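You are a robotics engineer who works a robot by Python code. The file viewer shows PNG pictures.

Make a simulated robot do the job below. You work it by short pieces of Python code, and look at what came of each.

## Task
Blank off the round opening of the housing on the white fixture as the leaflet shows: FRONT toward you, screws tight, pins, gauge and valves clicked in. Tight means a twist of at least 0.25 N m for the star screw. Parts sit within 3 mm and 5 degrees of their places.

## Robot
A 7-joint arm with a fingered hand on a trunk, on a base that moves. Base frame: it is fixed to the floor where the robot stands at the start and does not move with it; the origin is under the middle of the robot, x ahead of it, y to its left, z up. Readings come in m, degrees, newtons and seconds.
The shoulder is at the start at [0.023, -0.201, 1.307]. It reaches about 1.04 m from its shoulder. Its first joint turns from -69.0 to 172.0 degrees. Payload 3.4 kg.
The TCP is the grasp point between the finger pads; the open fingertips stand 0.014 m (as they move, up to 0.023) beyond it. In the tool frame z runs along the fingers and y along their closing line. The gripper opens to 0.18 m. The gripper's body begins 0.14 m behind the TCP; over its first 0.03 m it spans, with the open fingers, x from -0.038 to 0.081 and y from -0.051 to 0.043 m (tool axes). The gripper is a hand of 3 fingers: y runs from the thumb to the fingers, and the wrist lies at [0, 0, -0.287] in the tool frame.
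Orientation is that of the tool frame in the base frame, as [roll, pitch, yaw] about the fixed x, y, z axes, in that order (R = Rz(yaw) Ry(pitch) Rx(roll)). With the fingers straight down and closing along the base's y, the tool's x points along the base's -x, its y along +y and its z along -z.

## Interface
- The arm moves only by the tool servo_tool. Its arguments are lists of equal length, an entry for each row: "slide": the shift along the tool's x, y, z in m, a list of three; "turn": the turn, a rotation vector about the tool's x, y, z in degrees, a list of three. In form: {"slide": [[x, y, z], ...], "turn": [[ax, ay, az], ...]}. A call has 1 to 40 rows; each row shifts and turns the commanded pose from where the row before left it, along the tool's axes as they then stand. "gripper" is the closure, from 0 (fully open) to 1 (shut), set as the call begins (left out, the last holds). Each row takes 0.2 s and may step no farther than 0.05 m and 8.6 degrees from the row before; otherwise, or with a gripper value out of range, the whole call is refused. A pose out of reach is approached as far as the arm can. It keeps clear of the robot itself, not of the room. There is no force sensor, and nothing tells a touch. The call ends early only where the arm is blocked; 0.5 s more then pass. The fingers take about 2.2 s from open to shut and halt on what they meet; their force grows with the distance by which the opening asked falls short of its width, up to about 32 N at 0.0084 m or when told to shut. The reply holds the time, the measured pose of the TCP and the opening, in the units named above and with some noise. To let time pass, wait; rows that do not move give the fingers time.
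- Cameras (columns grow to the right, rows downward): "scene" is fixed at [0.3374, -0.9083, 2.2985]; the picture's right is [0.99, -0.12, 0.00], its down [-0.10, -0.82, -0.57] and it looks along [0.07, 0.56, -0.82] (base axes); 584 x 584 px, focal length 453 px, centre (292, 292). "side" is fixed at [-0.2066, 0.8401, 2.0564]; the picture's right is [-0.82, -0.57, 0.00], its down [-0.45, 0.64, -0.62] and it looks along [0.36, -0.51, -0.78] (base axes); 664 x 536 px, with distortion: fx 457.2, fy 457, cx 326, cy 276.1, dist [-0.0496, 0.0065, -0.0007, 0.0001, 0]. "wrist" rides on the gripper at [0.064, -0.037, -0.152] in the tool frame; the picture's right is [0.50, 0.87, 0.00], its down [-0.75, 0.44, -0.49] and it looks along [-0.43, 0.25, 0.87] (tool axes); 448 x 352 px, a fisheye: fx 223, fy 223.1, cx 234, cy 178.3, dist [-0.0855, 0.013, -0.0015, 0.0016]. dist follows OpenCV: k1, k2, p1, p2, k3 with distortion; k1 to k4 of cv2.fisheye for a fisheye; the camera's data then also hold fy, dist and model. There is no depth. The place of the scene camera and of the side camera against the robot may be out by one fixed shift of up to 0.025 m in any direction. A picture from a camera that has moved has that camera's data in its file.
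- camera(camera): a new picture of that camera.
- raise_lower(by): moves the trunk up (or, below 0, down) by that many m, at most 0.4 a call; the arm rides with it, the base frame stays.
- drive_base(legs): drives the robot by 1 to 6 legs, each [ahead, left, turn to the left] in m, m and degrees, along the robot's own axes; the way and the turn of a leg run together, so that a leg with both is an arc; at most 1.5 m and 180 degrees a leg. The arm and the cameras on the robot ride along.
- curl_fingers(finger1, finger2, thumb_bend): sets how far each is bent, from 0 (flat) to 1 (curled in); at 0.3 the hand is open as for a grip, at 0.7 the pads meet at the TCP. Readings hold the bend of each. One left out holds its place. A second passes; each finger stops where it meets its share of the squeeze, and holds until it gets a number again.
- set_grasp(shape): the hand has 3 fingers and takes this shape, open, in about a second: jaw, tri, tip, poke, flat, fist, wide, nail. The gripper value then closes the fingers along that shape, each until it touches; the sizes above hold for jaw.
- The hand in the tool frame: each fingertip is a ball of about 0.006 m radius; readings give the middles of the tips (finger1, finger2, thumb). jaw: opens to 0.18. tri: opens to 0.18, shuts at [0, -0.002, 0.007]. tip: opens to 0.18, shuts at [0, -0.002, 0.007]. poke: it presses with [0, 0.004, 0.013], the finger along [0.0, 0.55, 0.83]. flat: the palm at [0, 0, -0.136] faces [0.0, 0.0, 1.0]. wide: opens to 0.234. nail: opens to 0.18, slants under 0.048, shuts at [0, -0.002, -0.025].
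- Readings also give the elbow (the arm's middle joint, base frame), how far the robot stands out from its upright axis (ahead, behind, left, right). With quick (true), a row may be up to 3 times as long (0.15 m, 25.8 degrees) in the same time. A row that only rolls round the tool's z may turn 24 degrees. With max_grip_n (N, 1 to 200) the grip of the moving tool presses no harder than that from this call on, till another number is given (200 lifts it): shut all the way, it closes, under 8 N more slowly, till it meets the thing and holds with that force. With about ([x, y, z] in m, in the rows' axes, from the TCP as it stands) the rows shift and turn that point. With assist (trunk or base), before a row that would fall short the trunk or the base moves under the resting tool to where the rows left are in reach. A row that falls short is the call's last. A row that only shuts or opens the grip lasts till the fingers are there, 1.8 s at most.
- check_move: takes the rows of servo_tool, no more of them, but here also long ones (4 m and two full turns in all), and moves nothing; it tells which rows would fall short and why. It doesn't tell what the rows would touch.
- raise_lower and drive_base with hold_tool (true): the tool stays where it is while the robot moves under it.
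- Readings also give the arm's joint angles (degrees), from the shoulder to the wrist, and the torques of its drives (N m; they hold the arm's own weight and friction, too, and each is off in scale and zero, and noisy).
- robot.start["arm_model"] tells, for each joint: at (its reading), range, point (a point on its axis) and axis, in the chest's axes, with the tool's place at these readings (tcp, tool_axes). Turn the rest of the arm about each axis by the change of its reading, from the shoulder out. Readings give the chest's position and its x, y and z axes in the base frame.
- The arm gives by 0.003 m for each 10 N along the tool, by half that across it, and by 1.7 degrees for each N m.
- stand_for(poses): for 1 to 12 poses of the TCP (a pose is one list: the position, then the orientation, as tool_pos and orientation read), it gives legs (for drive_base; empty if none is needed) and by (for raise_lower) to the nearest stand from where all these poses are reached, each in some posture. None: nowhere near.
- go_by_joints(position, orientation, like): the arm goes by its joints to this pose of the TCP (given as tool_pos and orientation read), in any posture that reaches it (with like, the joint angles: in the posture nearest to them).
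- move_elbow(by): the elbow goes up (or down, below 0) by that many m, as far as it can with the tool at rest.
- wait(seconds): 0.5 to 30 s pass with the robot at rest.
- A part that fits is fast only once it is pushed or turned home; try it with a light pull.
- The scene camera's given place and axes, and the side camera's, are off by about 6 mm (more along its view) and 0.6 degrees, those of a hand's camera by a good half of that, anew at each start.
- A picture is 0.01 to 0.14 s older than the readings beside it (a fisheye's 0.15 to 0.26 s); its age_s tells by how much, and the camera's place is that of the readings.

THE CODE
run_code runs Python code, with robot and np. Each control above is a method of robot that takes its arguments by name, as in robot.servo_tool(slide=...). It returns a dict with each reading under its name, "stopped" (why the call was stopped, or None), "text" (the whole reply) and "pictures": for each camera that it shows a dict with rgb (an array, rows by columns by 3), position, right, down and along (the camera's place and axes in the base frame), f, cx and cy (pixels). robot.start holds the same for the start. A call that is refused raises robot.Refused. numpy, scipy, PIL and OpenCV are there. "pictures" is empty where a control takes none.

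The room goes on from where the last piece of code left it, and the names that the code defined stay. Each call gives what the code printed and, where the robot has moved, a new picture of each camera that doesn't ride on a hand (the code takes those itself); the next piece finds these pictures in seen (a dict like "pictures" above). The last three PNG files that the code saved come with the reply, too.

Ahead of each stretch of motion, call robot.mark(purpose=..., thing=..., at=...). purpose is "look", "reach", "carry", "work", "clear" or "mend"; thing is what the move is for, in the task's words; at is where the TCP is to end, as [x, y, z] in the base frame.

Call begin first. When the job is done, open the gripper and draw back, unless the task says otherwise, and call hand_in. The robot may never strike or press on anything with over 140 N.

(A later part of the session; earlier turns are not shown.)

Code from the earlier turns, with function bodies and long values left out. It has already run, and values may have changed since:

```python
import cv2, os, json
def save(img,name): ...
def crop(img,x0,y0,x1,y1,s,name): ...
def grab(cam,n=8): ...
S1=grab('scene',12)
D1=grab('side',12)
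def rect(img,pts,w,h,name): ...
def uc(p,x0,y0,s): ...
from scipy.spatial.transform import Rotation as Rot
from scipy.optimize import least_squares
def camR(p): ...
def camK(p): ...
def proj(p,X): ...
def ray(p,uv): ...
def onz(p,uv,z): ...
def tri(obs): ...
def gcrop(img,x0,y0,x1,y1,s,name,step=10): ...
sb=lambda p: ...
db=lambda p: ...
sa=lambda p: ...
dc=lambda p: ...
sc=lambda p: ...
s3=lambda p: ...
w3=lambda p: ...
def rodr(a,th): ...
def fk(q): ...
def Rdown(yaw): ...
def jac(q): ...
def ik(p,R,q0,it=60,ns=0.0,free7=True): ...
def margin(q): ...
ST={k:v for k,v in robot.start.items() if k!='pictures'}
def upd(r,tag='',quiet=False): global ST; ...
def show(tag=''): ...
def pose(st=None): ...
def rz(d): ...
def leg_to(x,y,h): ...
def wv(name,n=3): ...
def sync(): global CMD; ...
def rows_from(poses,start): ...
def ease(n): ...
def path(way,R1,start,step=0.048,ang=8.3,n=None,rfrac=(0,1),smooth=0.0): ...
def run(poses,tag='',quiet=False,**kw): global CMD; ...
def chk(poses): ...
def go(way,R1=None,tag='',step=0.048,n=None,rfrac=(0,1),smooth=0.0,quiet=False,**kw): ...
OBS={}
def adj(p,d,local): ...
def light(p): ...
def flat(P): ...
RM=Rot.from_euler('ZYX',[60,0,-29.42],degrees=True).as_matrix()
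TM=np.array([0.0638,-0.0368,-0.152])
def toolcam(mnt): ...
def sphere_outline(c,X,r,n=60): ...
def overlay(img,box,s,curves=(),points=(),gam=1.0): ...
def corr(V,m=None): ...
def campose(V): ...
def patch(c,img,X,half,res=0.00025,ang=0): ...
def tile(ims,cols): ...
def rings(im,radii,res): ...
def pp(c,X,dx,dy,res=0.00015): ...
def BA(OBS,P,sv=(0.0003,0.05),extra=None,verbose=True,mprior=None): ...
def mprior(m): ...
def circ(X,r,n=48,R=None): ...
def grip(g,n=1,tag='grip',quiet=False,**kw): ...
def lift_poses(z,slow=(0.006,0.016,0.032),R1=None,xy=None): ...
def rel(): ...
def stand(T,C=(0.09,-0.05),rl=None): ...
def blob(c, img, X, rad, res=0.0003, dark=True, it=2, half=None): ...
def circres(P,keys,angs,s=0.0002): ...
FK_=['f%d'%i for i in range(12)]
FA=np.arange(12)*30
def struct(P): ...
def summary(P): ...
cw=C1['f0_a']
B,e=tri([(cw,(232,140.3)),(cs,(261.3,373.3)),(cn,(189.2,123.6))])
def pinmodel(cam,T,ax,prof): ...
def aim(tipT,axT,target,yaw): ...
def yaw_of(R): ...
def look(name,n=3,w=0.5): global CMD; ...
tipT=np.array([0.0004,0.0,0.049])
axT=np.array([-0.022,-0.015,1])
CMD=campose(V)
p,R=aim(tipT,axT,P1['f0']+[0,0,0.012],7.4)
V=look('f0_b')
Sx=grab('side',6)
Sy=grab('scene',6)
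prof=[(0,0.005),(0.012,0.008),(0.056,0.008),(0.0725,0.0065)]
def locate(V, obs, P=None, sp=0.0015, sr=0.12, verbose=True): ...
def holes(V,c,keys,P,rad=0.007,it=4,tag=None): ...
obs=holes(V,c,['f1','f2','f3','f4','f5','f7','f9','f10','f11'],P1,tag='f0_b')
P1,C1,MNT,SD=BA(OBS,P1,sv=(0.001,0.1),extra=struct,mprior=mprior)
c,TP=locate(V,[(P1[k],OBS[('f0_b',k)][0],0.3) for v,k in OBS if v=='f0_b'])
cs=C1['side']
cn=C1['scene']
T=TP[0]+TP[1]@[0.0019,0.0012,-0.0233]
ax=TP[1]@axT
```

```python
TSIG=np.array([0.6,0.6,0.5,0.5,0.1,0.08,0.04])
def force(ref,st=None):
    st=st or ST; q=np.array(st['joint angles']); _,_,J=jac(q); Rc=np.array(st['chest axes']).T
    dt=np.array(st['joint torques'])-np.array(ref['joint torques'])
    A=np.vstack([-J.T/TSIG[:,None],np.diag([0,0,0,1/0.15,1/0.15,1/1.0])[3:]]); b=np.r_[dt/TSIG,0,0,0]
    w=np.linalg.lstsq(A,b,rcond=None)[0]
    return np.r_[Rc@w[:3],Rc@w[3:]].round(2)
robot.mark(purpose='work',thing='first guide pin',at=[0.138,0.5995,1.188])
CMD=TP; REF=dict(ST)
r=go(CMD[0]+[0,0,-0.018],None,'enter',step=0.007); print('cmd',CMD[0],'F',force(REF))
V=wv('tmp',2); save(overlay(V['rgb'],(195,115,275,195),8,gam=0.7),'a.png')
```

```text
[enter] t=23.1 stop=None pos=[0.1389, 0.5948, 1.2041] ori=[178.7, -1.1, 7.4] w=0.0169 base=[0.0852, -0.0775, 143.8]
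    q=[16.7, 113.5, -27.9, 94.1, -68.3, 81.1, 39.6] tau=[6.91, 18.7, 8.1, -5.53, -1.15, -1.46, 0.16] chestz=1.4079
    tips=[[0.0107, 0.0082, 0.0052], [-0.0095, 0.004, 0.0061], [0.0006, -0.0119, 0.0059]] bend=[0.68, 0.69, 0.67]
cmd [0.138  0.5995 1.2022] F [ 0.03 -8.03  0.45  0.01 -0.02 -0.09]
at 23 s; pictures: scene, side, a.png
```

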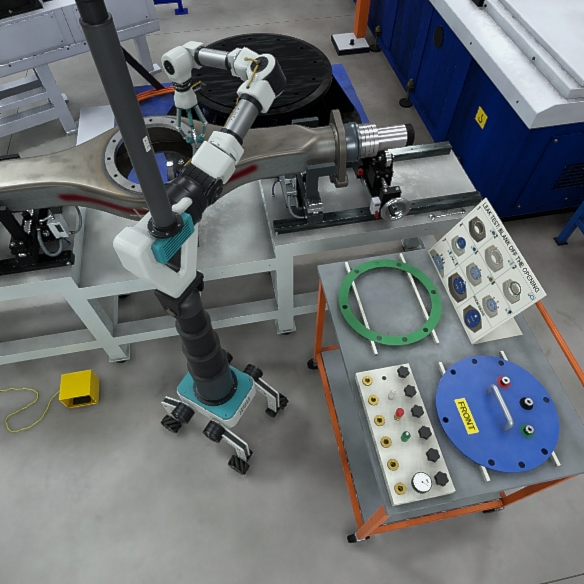

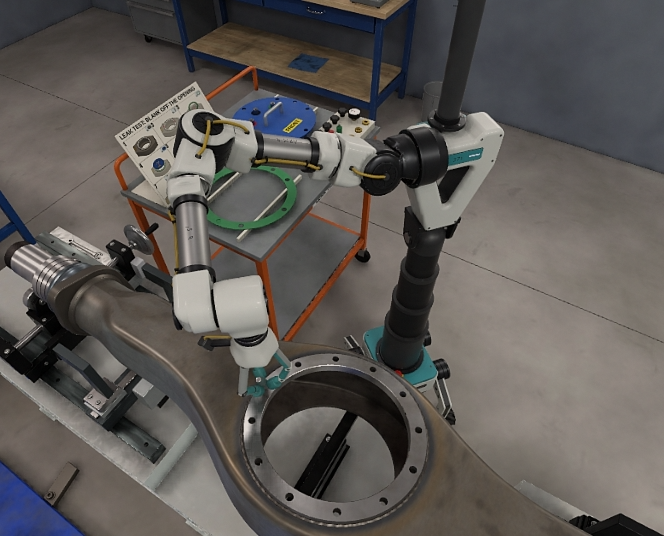

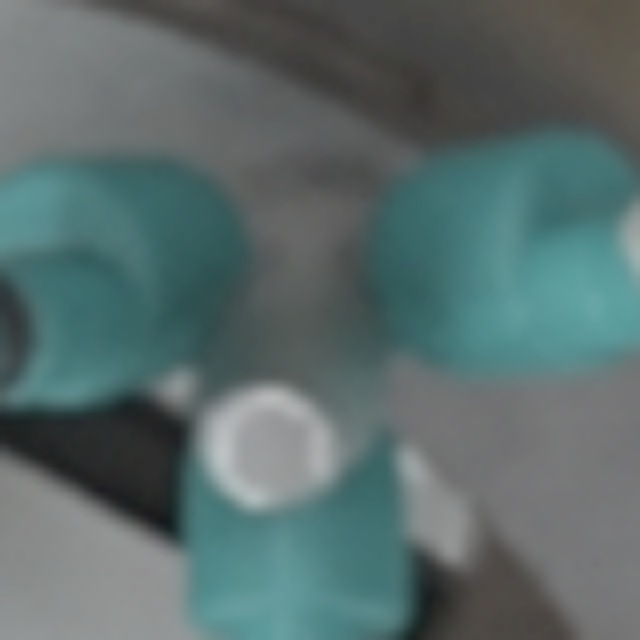

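```python
Sx2=grab('side',4); Sy2=grab('scene',4); V=wv('tmp',2)
save(np.hstack([overlay(Sx['rgb'],(200,320,460,536),3),overlay(Sx2['rgb'],(200,320,460,536),3)]),'a.png')
save(np.vstack([overlay(Sy['rgb'],(0,90,440,250),3),overlay(Sy2['rgb'],(0,90,440,250),3)]),'b.png')
c=corr(V); save(overlay(V['rgb'],(0,0,448,352),3,[proj(c,circ(P1[k],0.007)) for k in FK_]),'c.png')
print(campose(V)[0])
```

```text
[0.1393 0.5957 1.2022]
at 23 s; pictures: a.png, b.png, c.png
```

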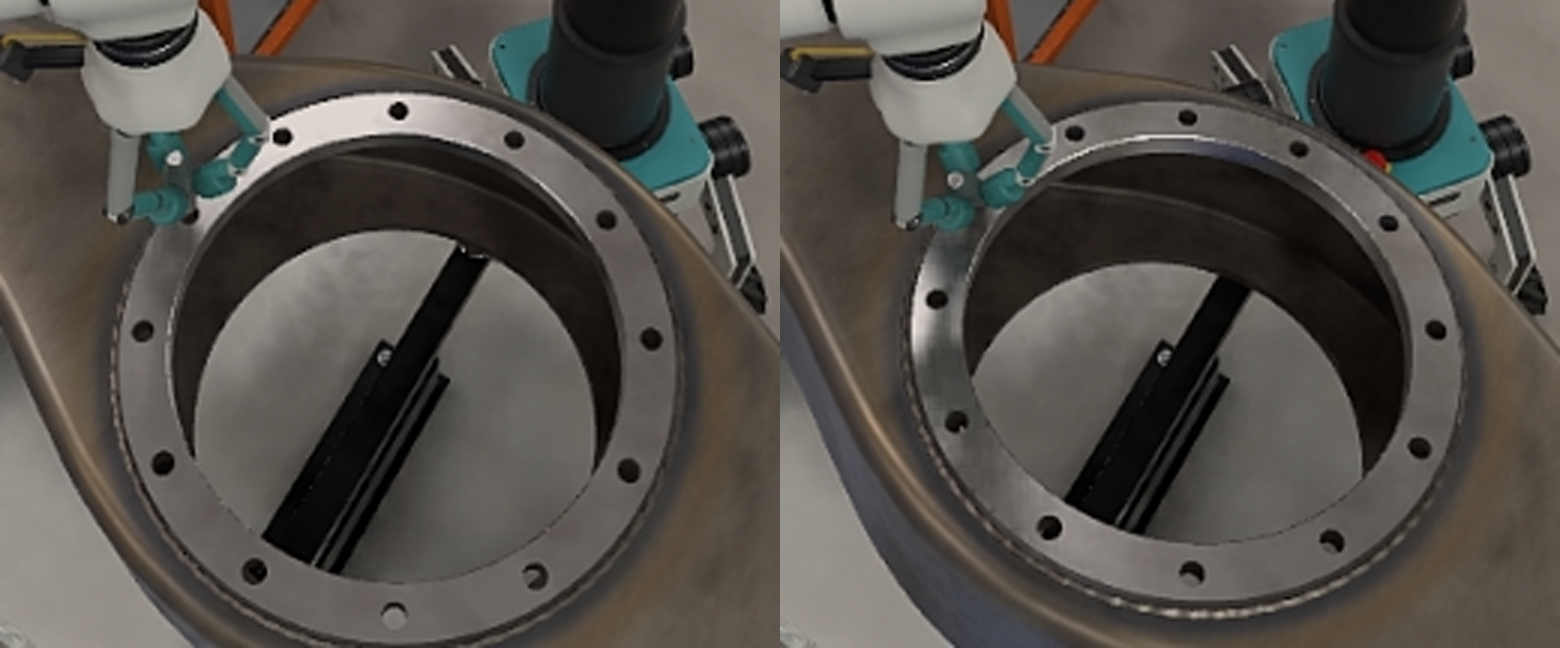

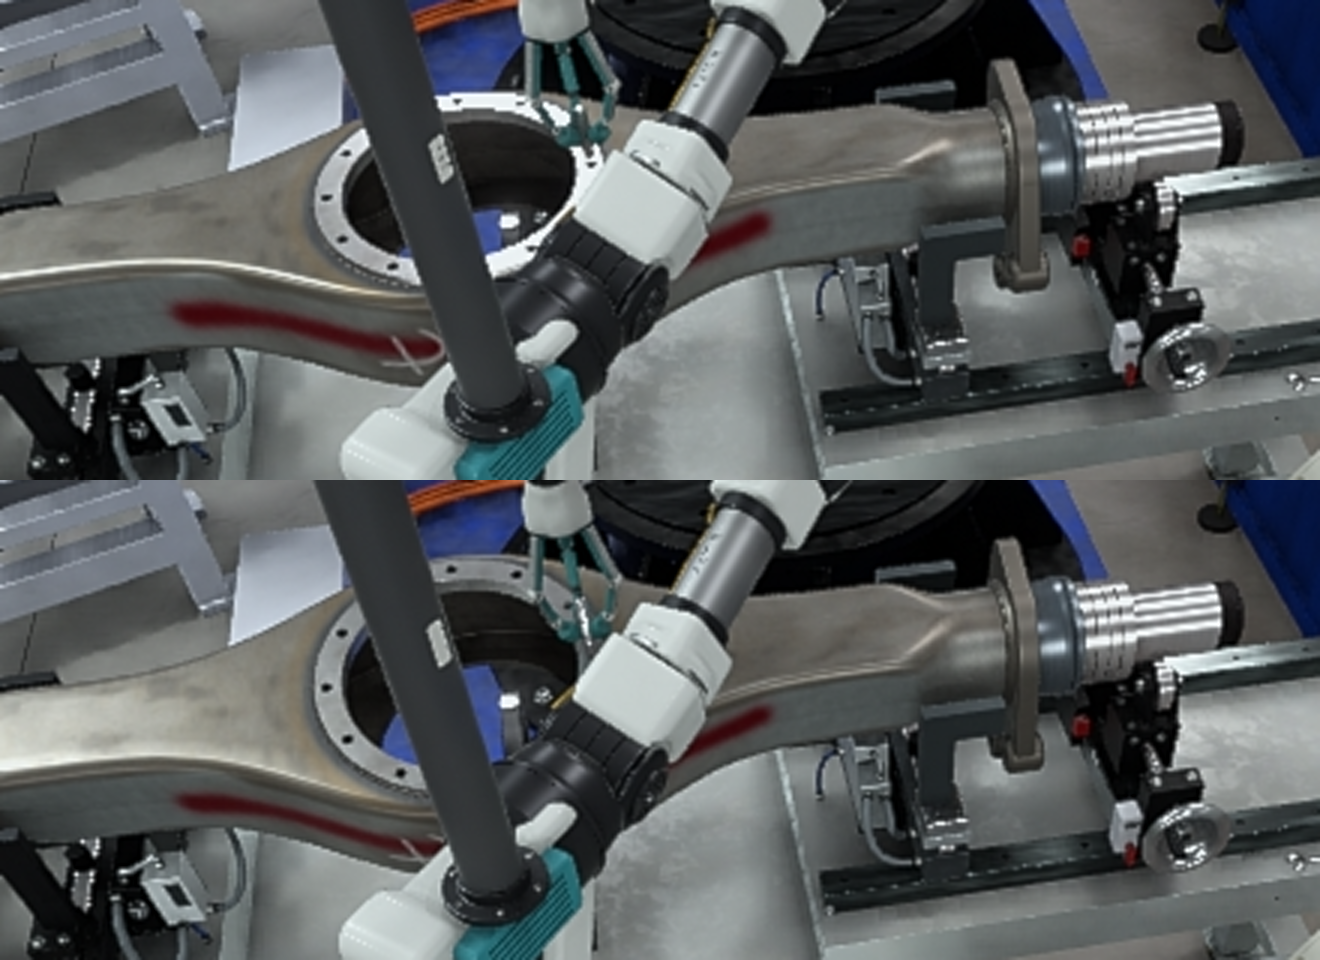

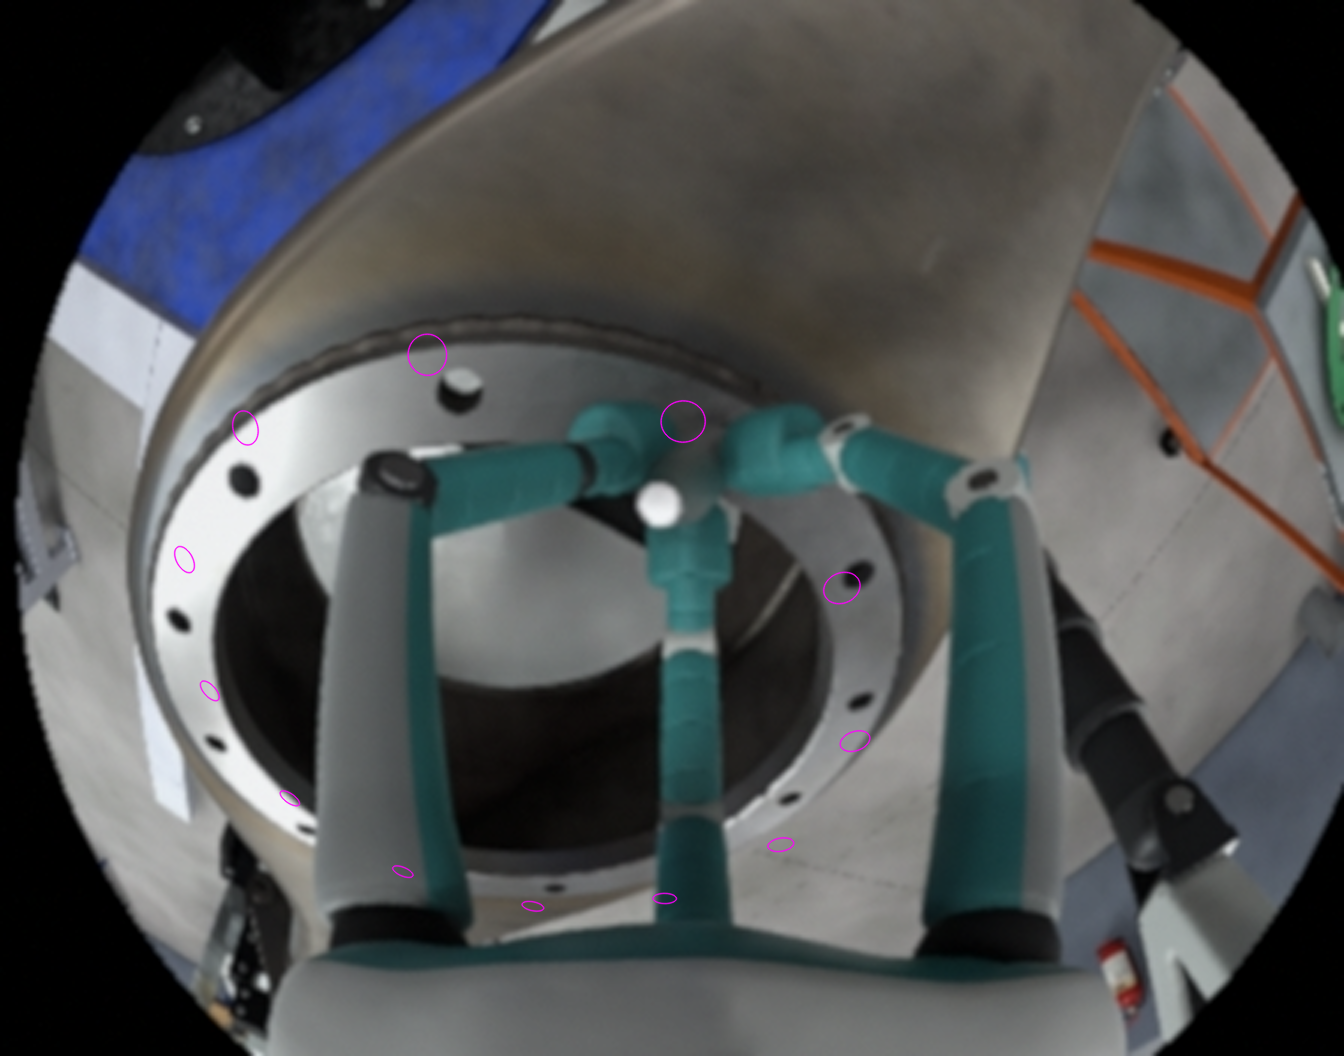

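```python
FC=np.mean([P1[k] for k in FK_],0); FANG=4.23; FR=0.1681
FL=np.array([[FR*np.cos(np.radians(a)),FR*np.sin(np.radians(a)),0] for a in FA])
def fit_flange(obs,x0=None):
    # obs: (cam,idx,uv,sigma)
    def mk(x): return FC+x[:3],rz(FANG)@Rot.from_rotvec(x[3:]).as_matrix()
    def res(x):
        p,R=mk(x); return np.concatenate([(proj(c,p+R@FL[i])[0]-u)/s for c,i,u,s in obs])
    s=least_squares(res,np.zeros(6) if x0 is None else x0,loss='soft_l1',x_scale=0.001)
    p,R=mk(s.x); print('flange shift(local)',(rz(-FANG)@s.x[:3]*1000).round(1),'rot',np.degrees(s.x[3:]).round(2),'rms',np.sqrt((s.fun**2).mean()).round(2)); return p,R,s.x
sd_=lambda p:uc((p[0]-780,p[1]),200,320,3)
o=[(cs,i,np.array(sd_(p)),0.4) for i,p in {1:(936,298),2:(957,421),3:(1049,527),4:(1191,573),5:(1331,541),6:(1419,448),7:(1435,329),8:(1388,222),9:(1298,149),10:(1187,117),11:(1074,133)}.items()]
o2=[(c,i,np.array(w3(p)),0.5) for i,p in {1:(460,390),2:(244,480),3:(179,620),4:(215,743),7:(556,888),9:(790,798),10:(860,701),11:(858,575)}.items()]
pF,RF,xF=fit_flange(o); pF,RF,xF=fit_flange(o+o2)
print('f0 now',pF+RF@FL[0],'was',P1['f0'])
upd(robot.wait(seconds=0.5),'wait'); print(force(REF))
Sx3=grab('side',3); V=wv('tmp',2)
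save(np.hstack([overlay(Sx2['rgb'],(200,320,460,536),3),overlay(Sx3['rgb'],(200,320,460,536),3,[proj(cs,circ(pF+RF@f,0.007,R=RF)) for f in FL])]),'a.png')
save(np.hstack([overlay(D1['rgb'],(0,210,220,480),4,gam=0.7),overlay(Sx3['rgb'],(0,210,220,480),4,gam=0.7)]),'b.png')
save(np.vstack([overlay(S1['rgb'],(270,100,440,240),6,gam=0.7)[60:],overlay(Sy2['rgb'],(270,100,440,240),6,gam=0.7)[60:]]),'c.png')
```

```text
flange shift(local) [  0.3 -17.1  -1.9] rot [12.04 -0.16 -0.  ] rms 0.41
flange shift(local) [  0.5 -16.7  -2.4] rot [12.07  0.14 -0.01] rms 0.66
f0 now [0.1411 0.5824 1.1559] was [0.1394 0.599  1.1587]
[wait] t=24.0 stop=None pos=[0.1389, 0.5949, 1.2042] ori=[178.4, -1.0, 7.5] w=0.0153 base=[0.0853, -0.0774, 143.9]
    q=[16.7, 113.2, -28.0, 93.6, -68.0, 81.3, 39.0] tau=[7.63, 19.06, 7.62, -6.24, -1.54, -1.66, 0.17] chestz=1.4064
    tips=[[0.0087, 0.008, 0.005], [-0.0098, 0.0042, 0.0058], [0.0002, -0.0113, 0.0068]] bend=[0.68, 0.69, 0.67]
[-0.62 -9.57  0.47  0.02 -0.05 -0.08]
at 24 s; pictures: scene, side, a.png, b.png, c.png
```

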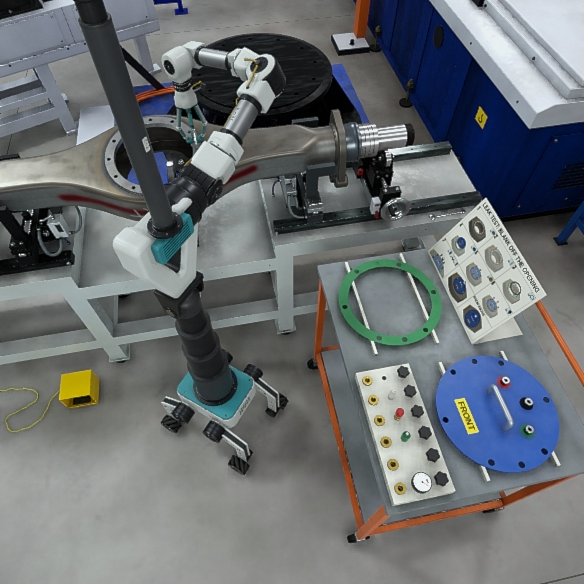

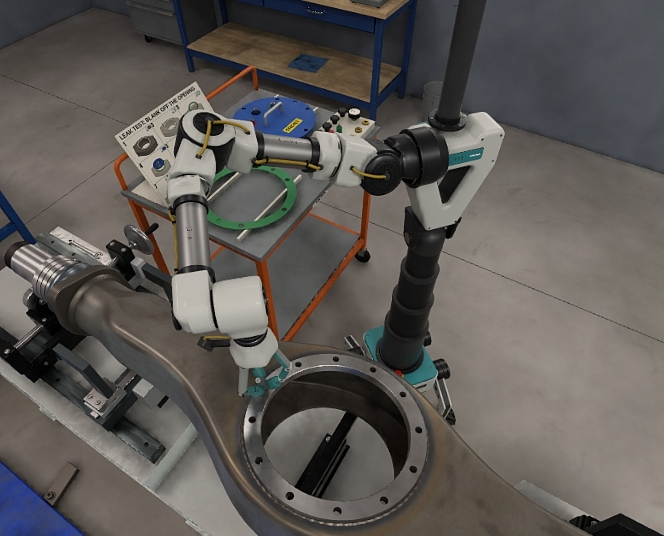

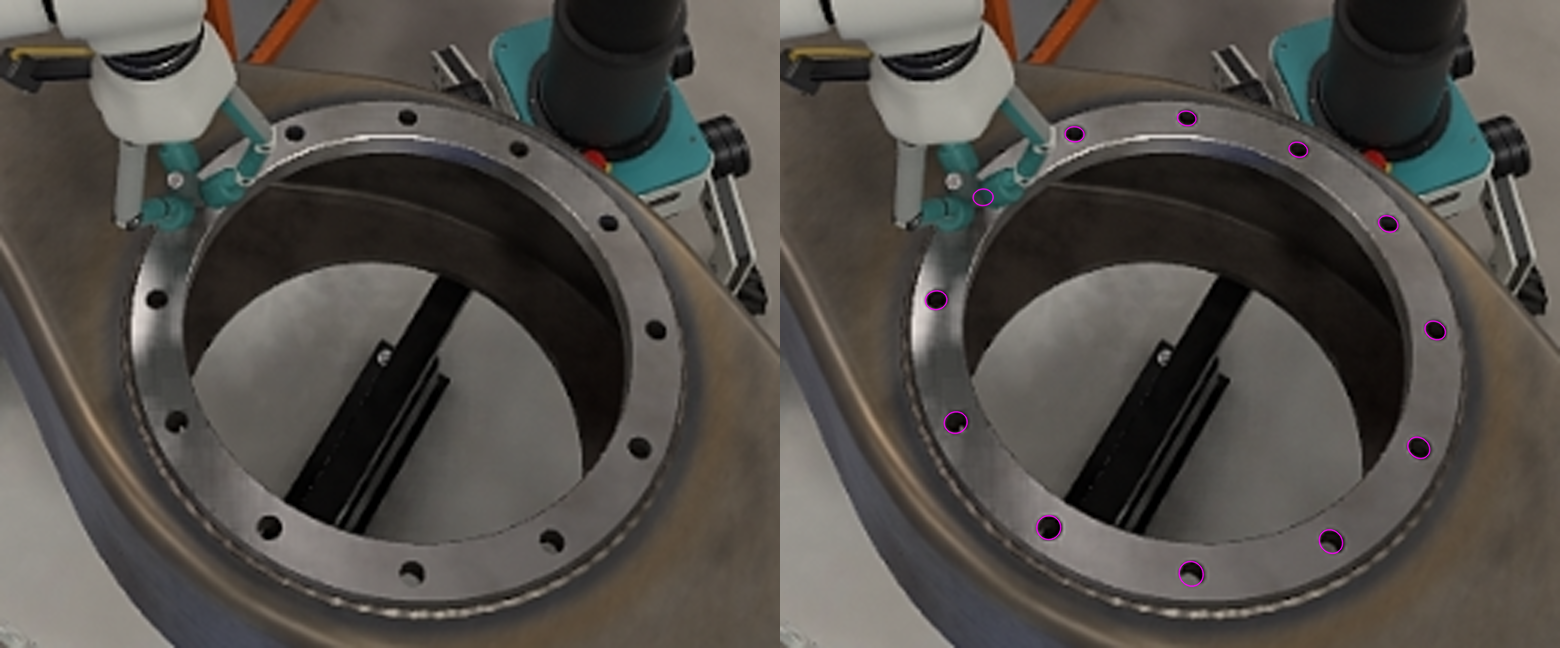

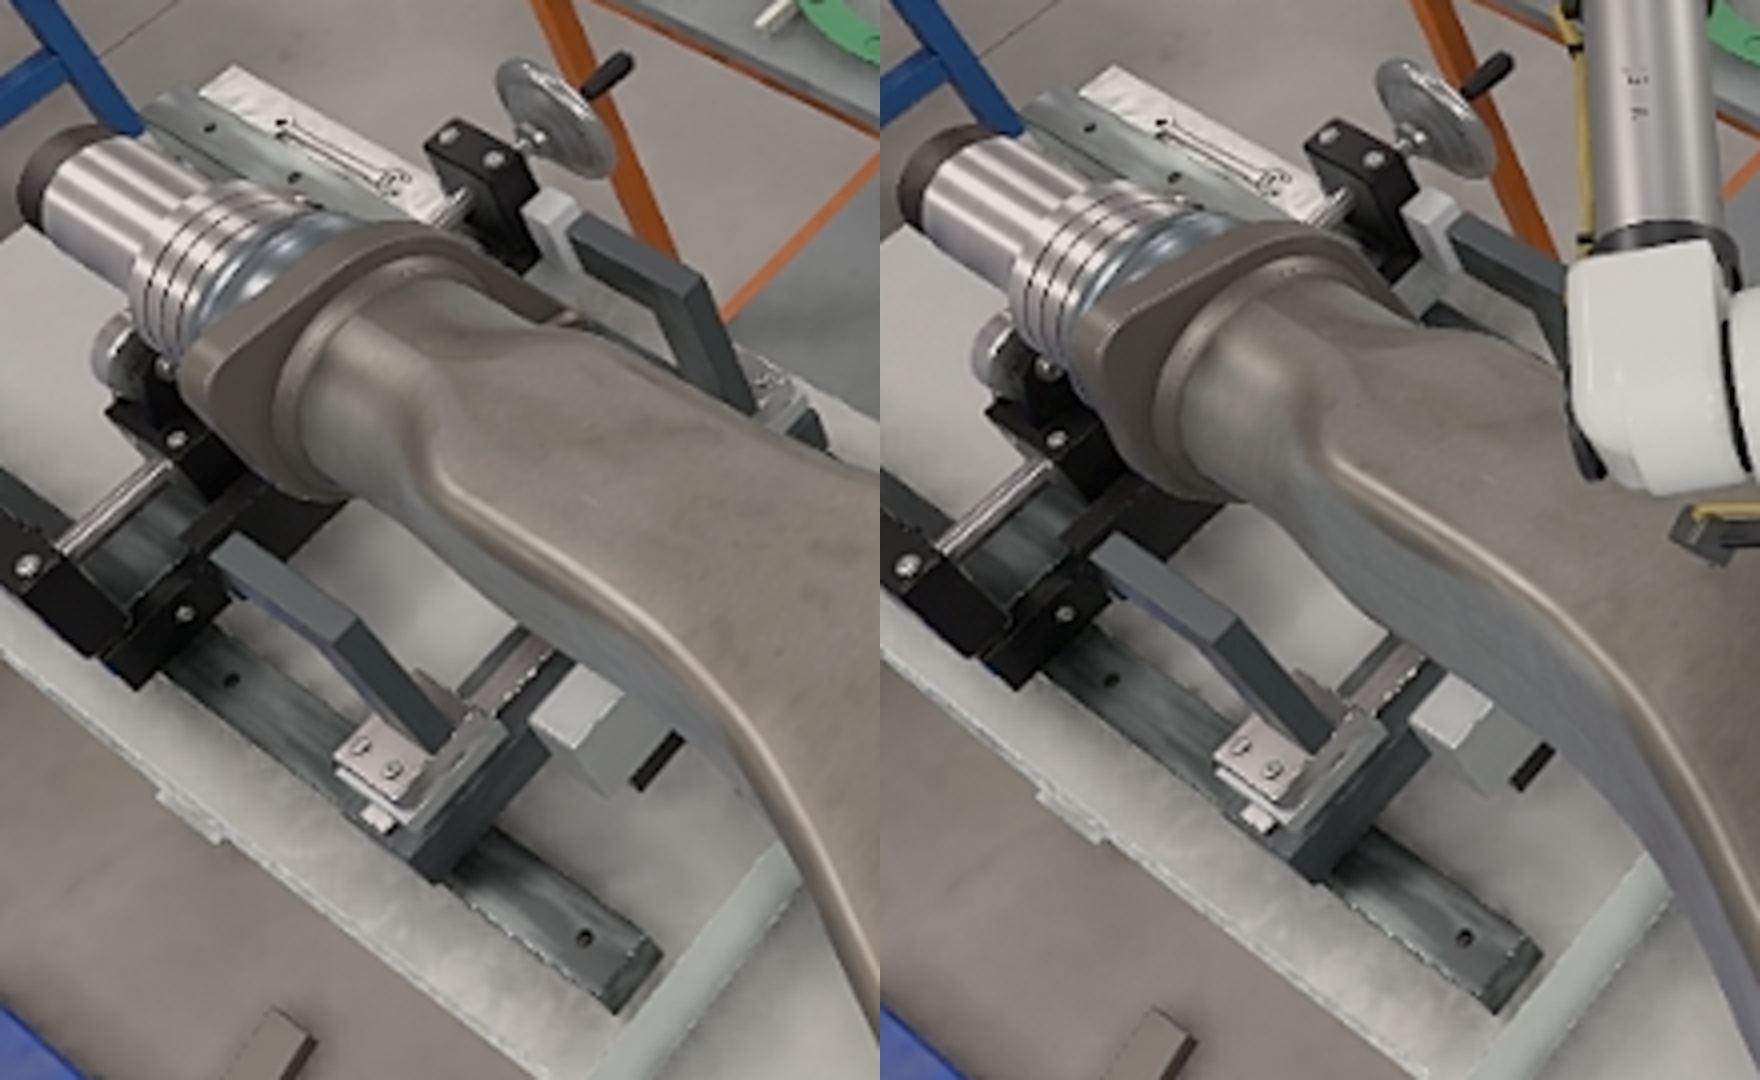

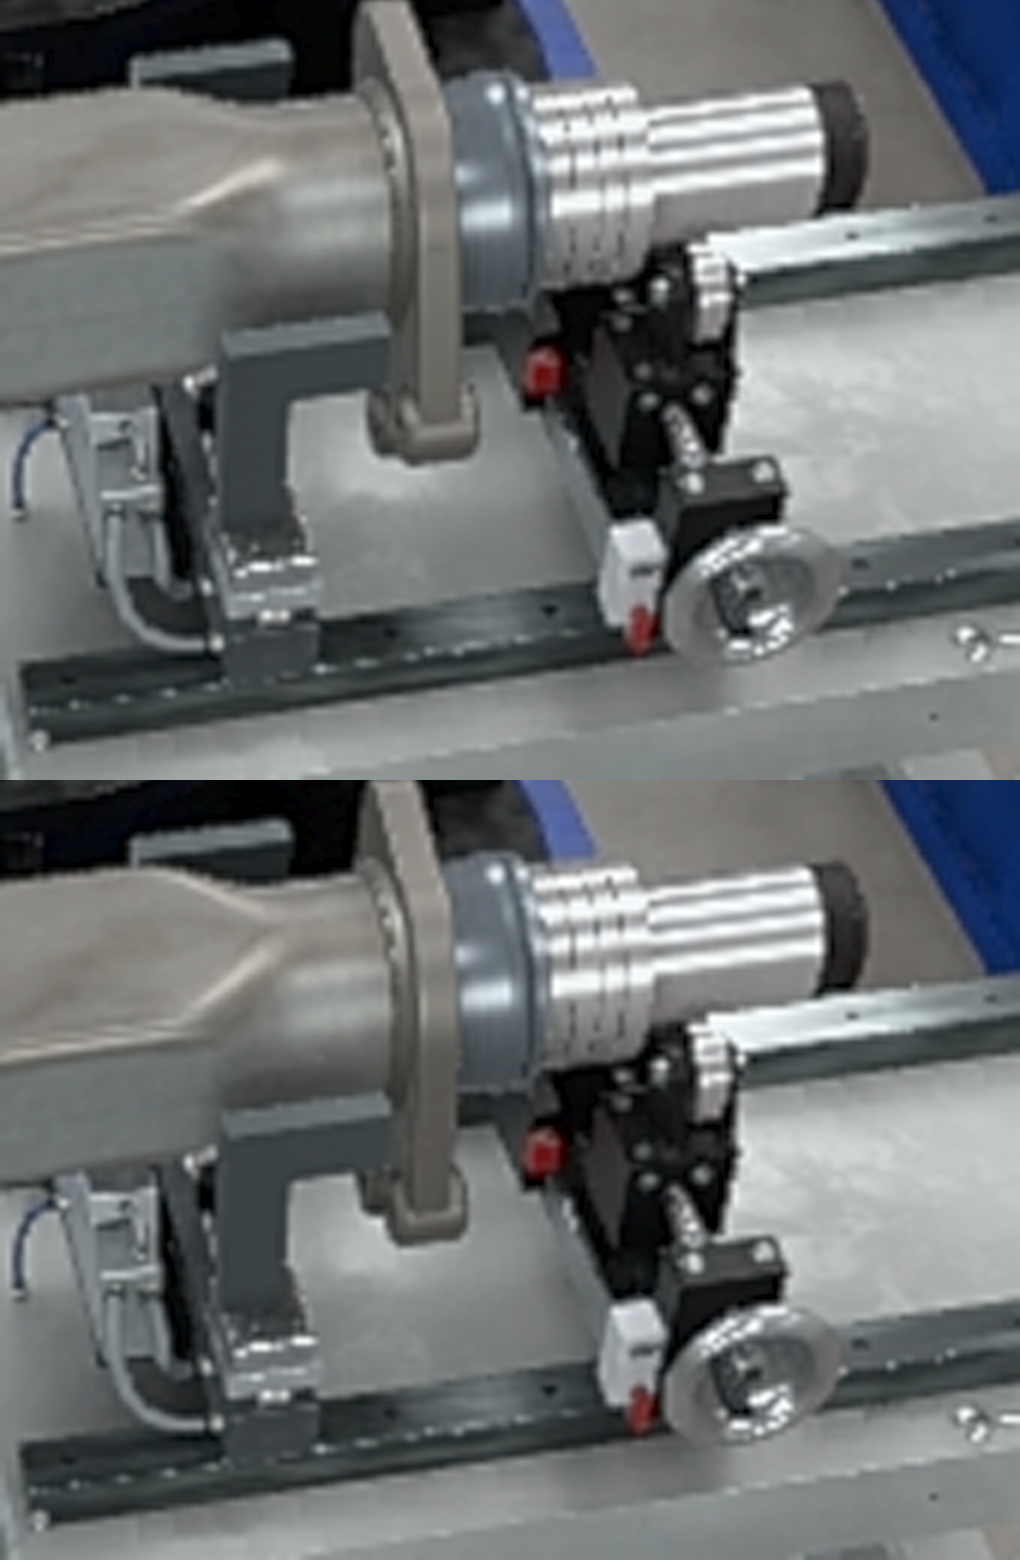

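```python
def tholes(cam,img,pF,RF,idx,rad=0.007,it=3,res=0.0003):
    # holes on a tilted plane
    out=[]; g=img.mean(2).astype(np.float32)
    for i in idx:
        X=pF+RF@FL[i]
        for _ in range(it):
            pt=patchR(cam,g,X,RF,rad*2,res); n=pt.shape[0]//2; yy,xx=np.mgrid[-n:n+1,-n:n+1]*res; rr=np.hypot(xx,yy)
            bg=np.median(pt[(rr>rad*1.35)&(rr<rad*1.9)]); d=bg-pt; pk=np.percentile(d[rr<rad*1.3],85)
            w=np.clip((d/pk-0.25)/0.3,0,1)*(rr<rad*1.9)
            X=X+RF@np.array([(w*xx).sum()/w.sum(),-(w*yy).sum()/w.sum(),0])
        out.append((cam,i,proj(cam,X)[0],0.3))
    return out
def patchR(c,img,X,R,half,res=0.00025):
    n=int(round(half/res)); g=np.arange(-n,n+1)*res; xx,yy=np.meshgrid(g,-g)
    uv=proj(c,np.c_[xx.ravel(),yy.ravel(),np.zeros(xx.size)]@R.T+X).reshape(2*n+1,2*n+1,2).astype(np.float32)
    return cv2.remap(img,uv[...,0],uv[...,1],cv2.INTER_CUBIC)
IDX=[1,3,6,7,8,9,10,11]
for S_ in (Sx2,Sx3): pF,RF,xF=fit_flange(tholes(cs,S_['f32'],pF,RF,IDX),xF)
Sy3=grab('scene',4); V=wv('tmp',3)
gcrop(V['rgb'],195,120,265,195,12,'a.png',5); gcrop(Sx3['rgb'],240,365,285,405,20,'b.png',5); gcrop(Sy3['rgb'],175,118,210,155,22,'c.png',5)
```

```text
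flange shift(local) [ -0.  -17.2  -2.1] rot [12.1  -0.15 -0.02] rms 0.68
flange shift(local) [ -0.1 -17.2  -1.9] rot [12.15 -0.17 -0.02] rms 0.79
at 24 s; pictures: a.png, b.png, c.png
```

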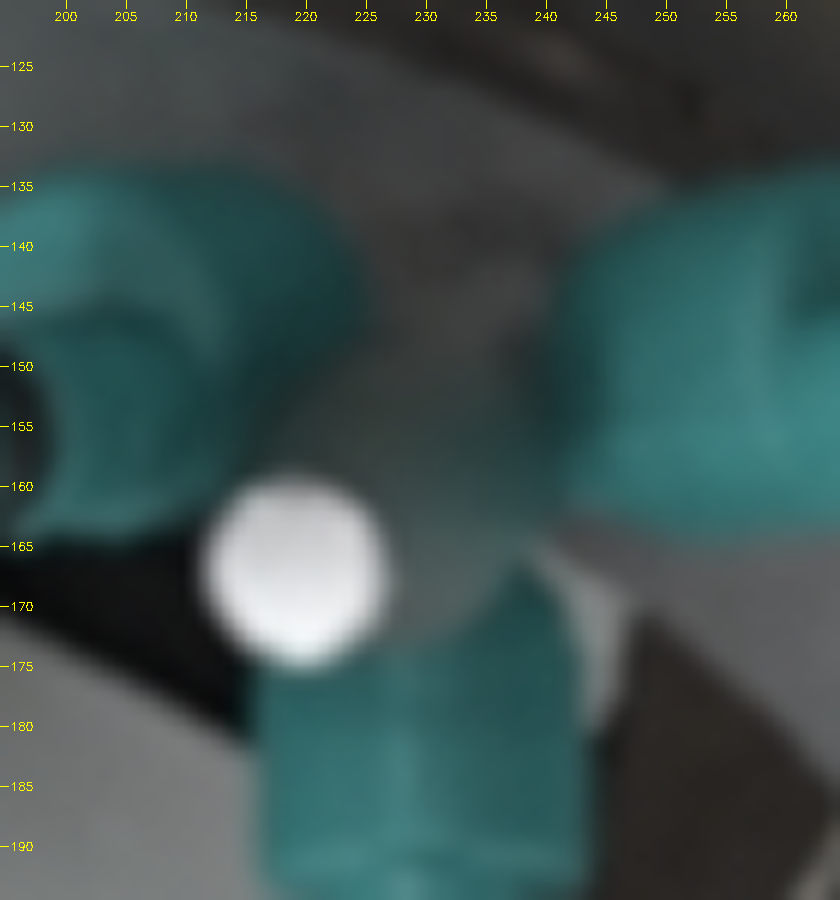

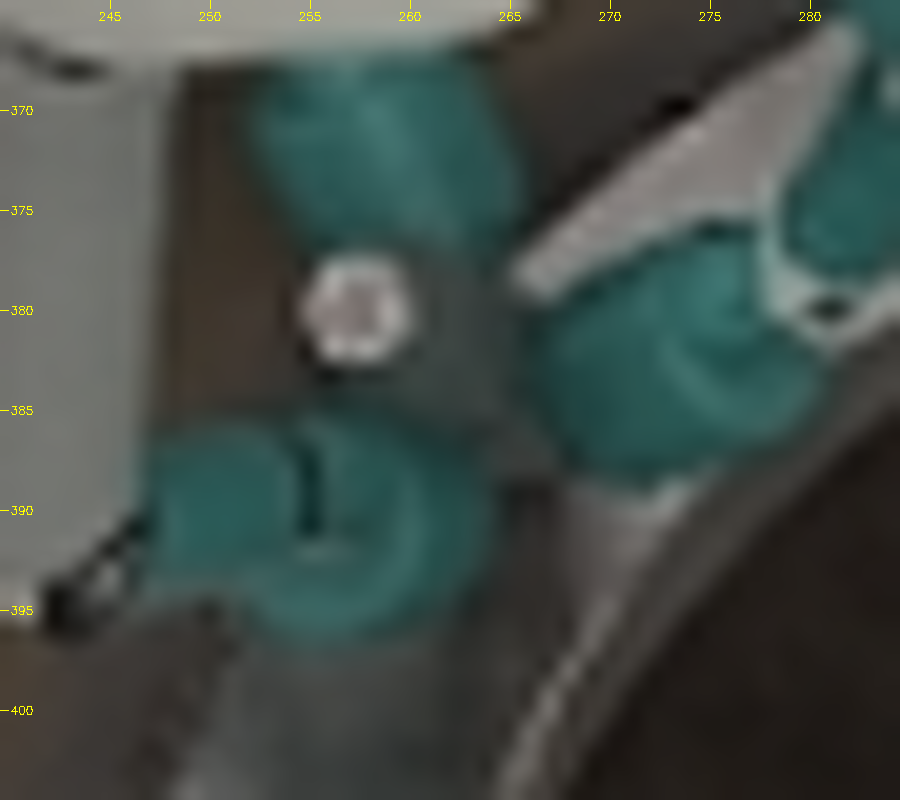

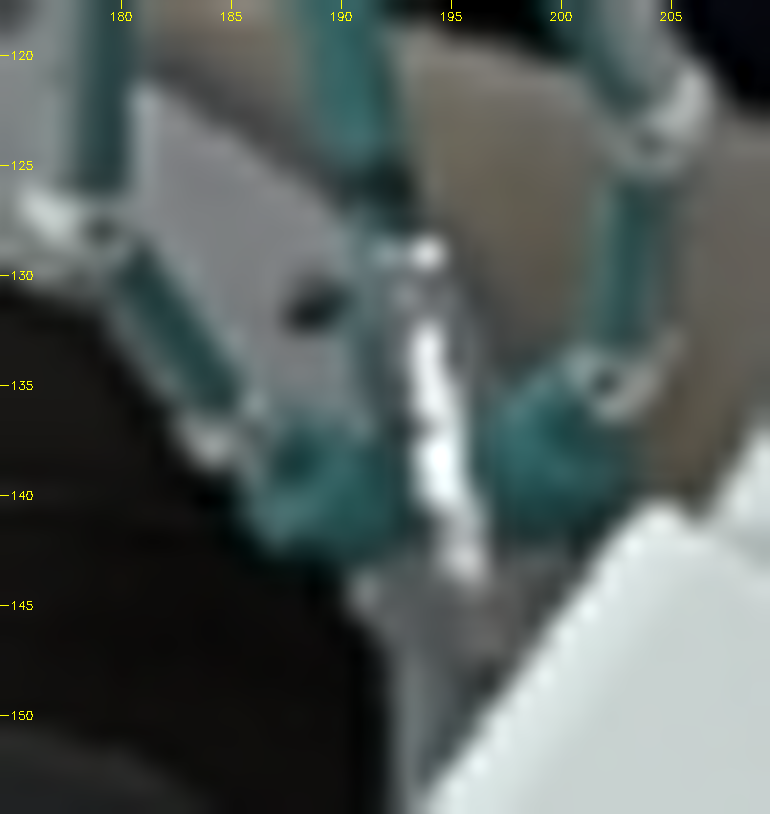

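```python
def fl(i): return pF+RF@FL[i]
c=corr(V); o=tholes(c,V['f32'],pF,RF,[2,3,4,9,10,11]); c,TP=locate(V,[(fl(i),u,s) for _,i,u,s in o])
T,e=tri([(c,(219.2,167)),(cs,(257.3,380)),(cn,(193,129))]); print('top',T,e,'tool',TP[1].T@(T-TP[0]),'hole',fl(0),'hole-top',fl(0)-T,np.linalg.norm(fl(0)-T))
print('cmd',CMD[0])
robot.mark(purpose='mend',thing='first guide pin',at=[0.140,0.575,1.195])
ey=rz(FANG)@[0,1,0]
r=go(CMD[0]-0.007*ey,None,'ease',step=0.004); print('F',force(REF))
Sx=grab('side',3); pF,RF,xF=fit_flange(tholes(cs,Sx['f32'],pF,RF,IDX),xF)
V=wv('tmp',2); gcrop(V['rgb'],195,120,265,195,10,'a.png',5)
```

```text
locate: d [ 0.34  1.29 -0.4 ] [ 0.1  -0.03  0.02] sd [0.3  0.37 0.39] err [0.06 0.2  0.18 0.27 0.16 0.14] -> tool [0.1386 0.5949 1.203 ] [178.34  -1.08   7.62]
top [0.1377 0.6055 1.224 ] [0.0003 0.0003 0.0002] tool [ 0.0009 -0.01   -0.0213] hole [0.1406 0.5817 1.1574] hole-top [ 0.0028 -0.0238 -0.0666] 0.0708042311189004
cmd [0.138  0.5995 1.2022]
[ease] t=25.2 stop=None pos=[0.1391, 0.5914, 1.2041] ori=[179.2, -1.2, 7.4] w=0.0001 base=[0.0852, -0.0773, 143.8]
    q=[17.8, 114.1, -29.1, 95.7, -68.4, 80.2, 40.4] tau=[6.83, 17.95, 7.59, -2.07, 0.47, 0.08, 0.23] chestz=1.4071
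    tips=[[-0.0066, -0.0297, -0.0074], [0.0297, 0.0025, -0.0071], [-0.0002, 0.0203, -0.0046]] bend=[0.79, 0.8, 0.78]
F [ 0.09  0.03 -0.68 -0.05 -0.   -0.02]
flange shift(local) [ -0.  -17.5  -1.8] rot [12.37 -0.18 -0.01] rms 1.72
at 25 s; pictures: scene, side, a.png
```

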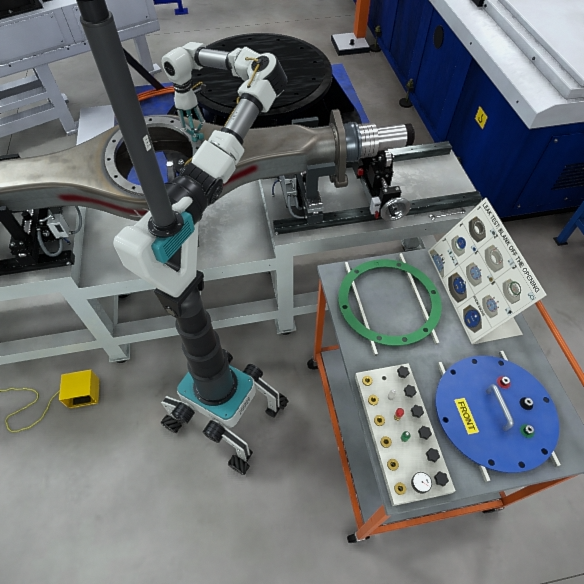

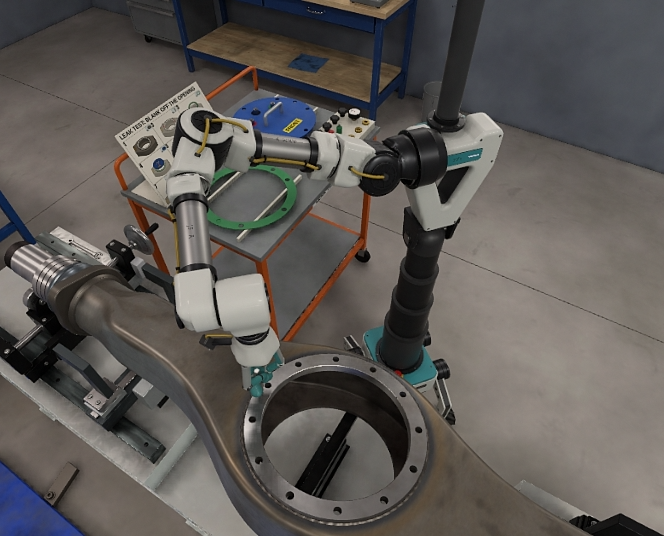

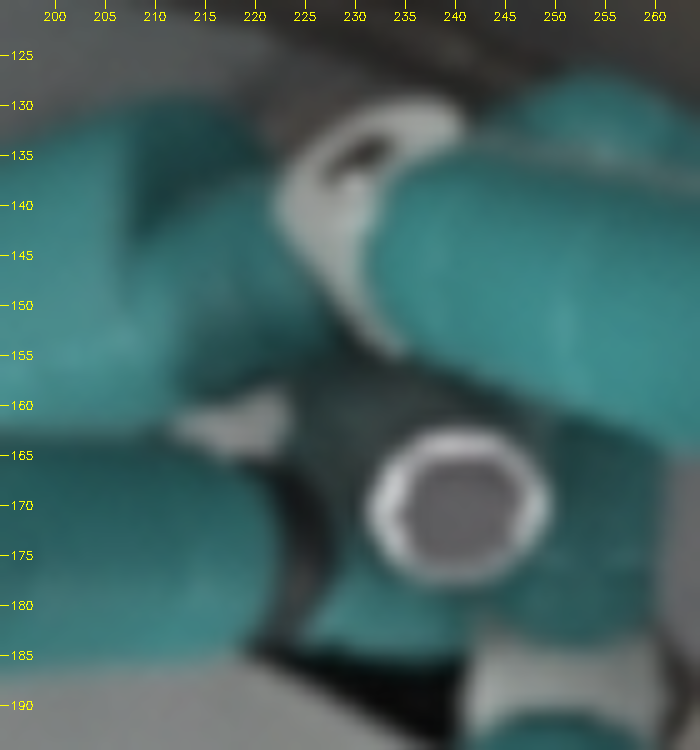

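```python
Sx=grab('side',6); Sy=grab('scene',6); V=wv('tmp',3)
save(overlay(V['rgb'],(130,90,340,260),5,gam=0.7),'a.png')
gcrop((255*(Sx['f32']/255)**0.65).astype(np.uint8),230,355,295,410,16,'b.png',5); gcrop(Sy['rgb'],170,108,215,158,20,'c.png',5)
```

```text
at 25 s; pictures: a.png, b.png, c.png
```

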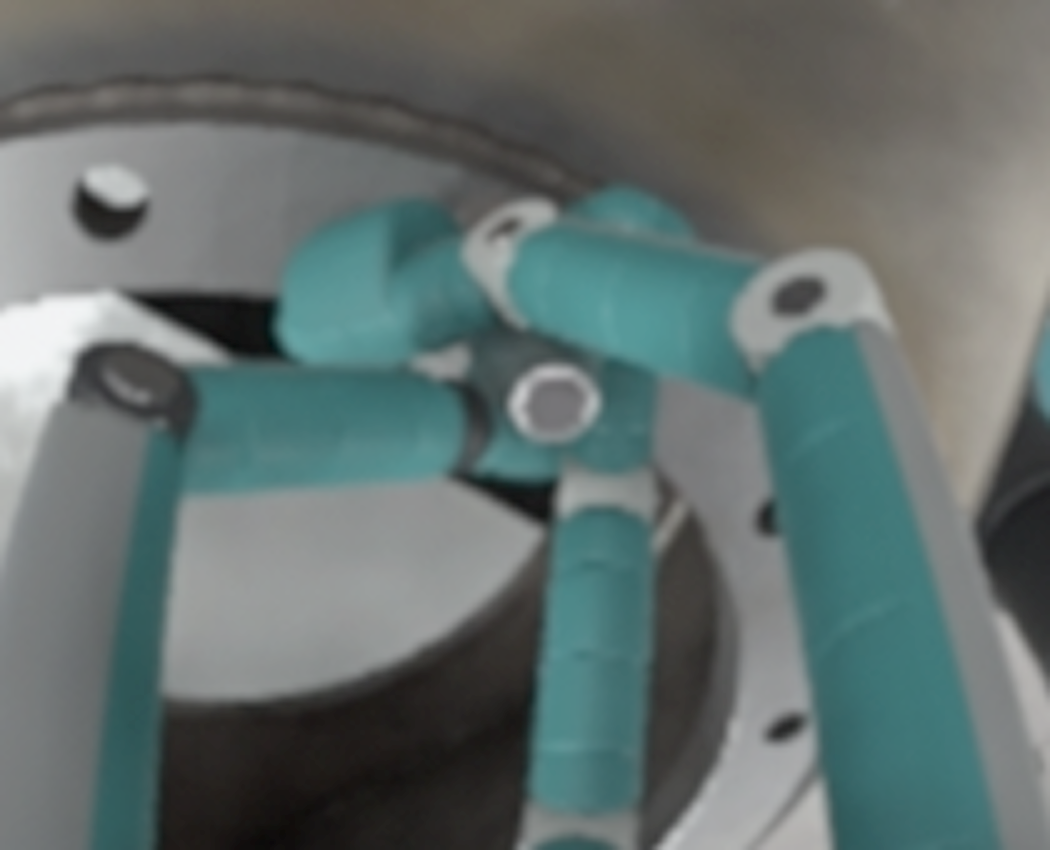

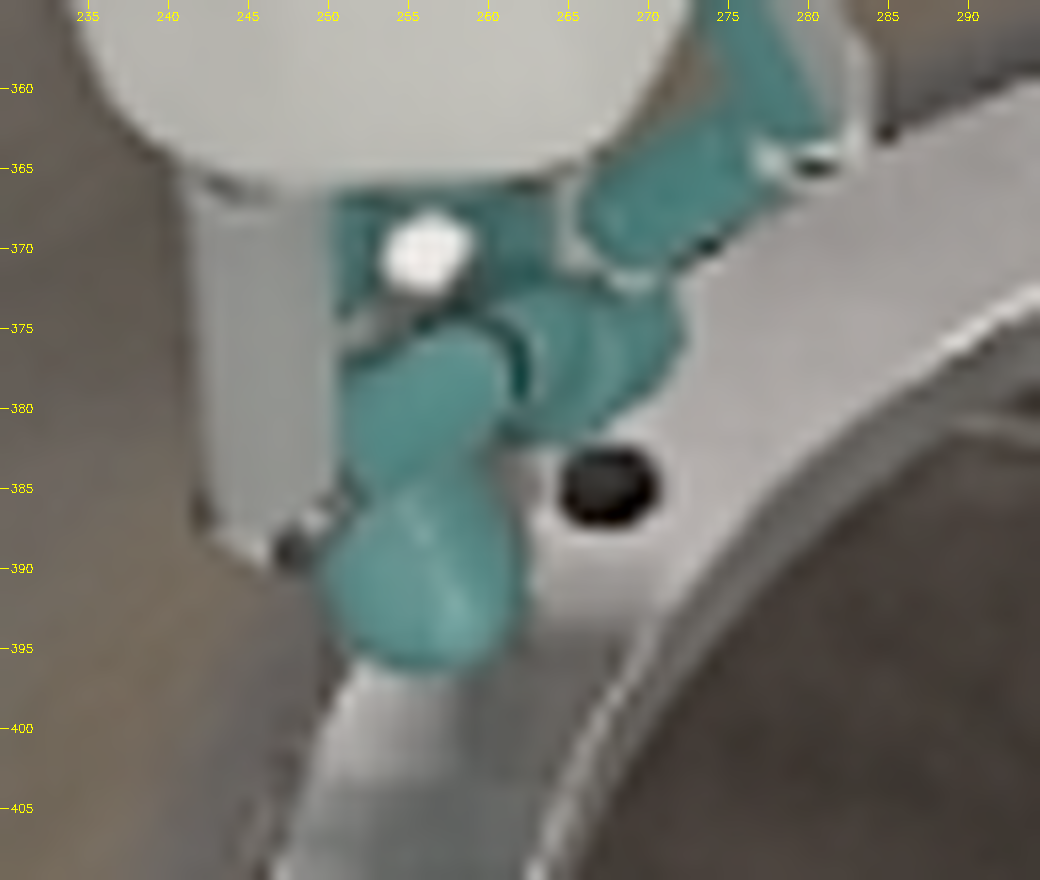

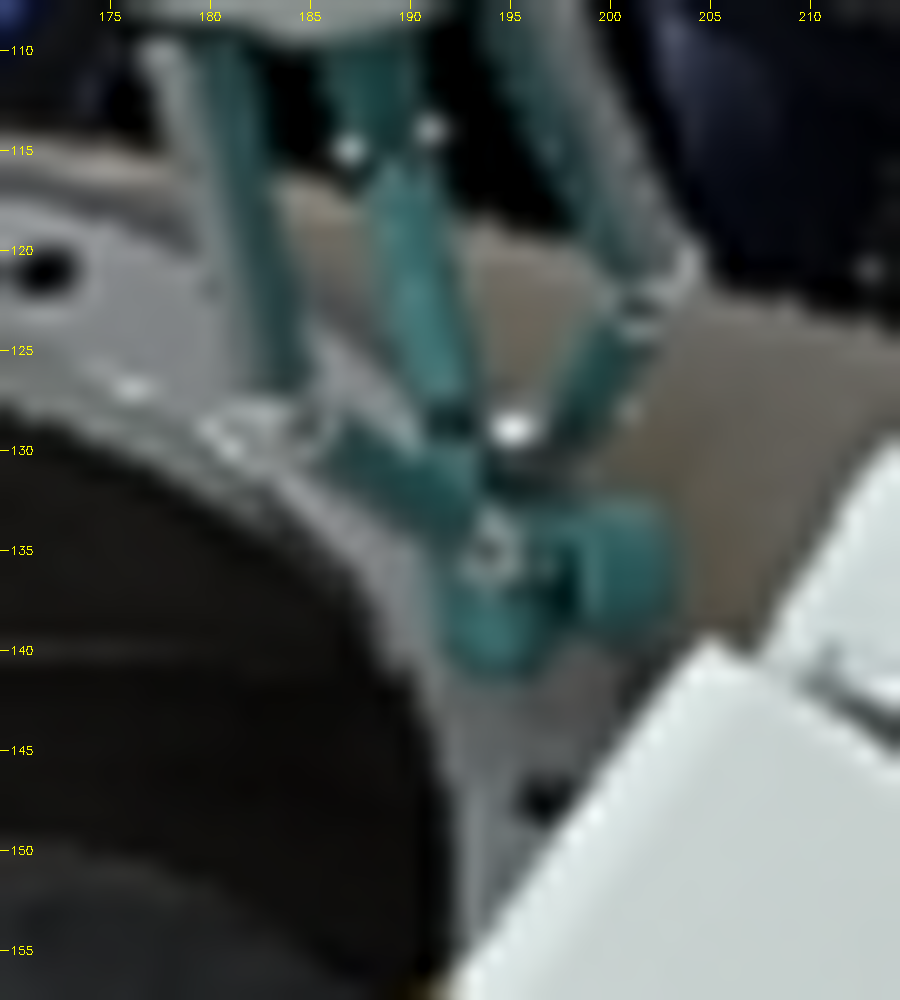

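```python
pF,RF,xF=fit_flange(tholes(cs,Sx['f32'],pF,RF,[0,1,3,6,7,8,9,10]),xF)
c=corr(V); o=tholes(c,V['f32'],pF,RF,[2,3,4,9,10]); c,TP=locate(V,[(fl(i),u,s) for _,i,u,s in o])
T,e=tri([(c,(240.3,170.1)),(cs,(256.1,370.3)),(cn,(195.1,128.9))]); print('top',T,e,'tool',TP[1].T@(T-TP[0]),'hole',fl(0))
ax=np.array([0,0,-1.])
def enh(f,box,s,curves=(),lo=None,hi=None):
    x0,y0,x1,y1=box; a=f[y0:y1,x0:x1]; lo=np.percentile(a,2) if lo is None else lo; hi=np.percentile(a,98) if hi is None else hi
    return overlay(np.clip((f-lo)/(hi-lo)*255,0,255),box,s,curves)
Sx=grab('side',12); Sy=grab('scene',12)
save(tile([enh(Sx['f32'],(248,362,278,398),22,pinmodel(cs,T,ax,prof),20,150),enh(Sx['f32'],(248,362,278,398),22,(),20,150)],2),'a.png')
save(tile([enh(Sy['f32'],(183,124,208,152),28,pinmodel(cn,T,ax,prof),30,150),enh(Sy['f32'],(183,124,208,152),28,(),30,150)],2),'b.png')
save(tile([enh(V['f32'],(205,120,270,190),10,pinmodel(c,T,ax,prof),20,150),enh(V['f32'],(205,120,270,190),10,(),20,150)],2),'c.png')
```

```text
flange shift(local) [ -0.2 -17.    0.1] rot [12.54 -0.3   0.01] rms 2.01
locate: d [-0.38  1.59  0.41] [ 0.04 -0.    0.05] sd [0.83 0.54 0.83] err [0.31 0.15 0.4  2.2  4.26] -> tool [0.1377 0.5937 1.203 ] [179.12  -1.14   7.35]
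top [0.1478 0.5938 1.2332] [0.0012 0.0018 0.0012] tool [ 0.0106  0.0016 -0.03  ] hole [0.1404 0.582  1.1597]
at 25 s; pictures: a.png, b.png, c.png
```

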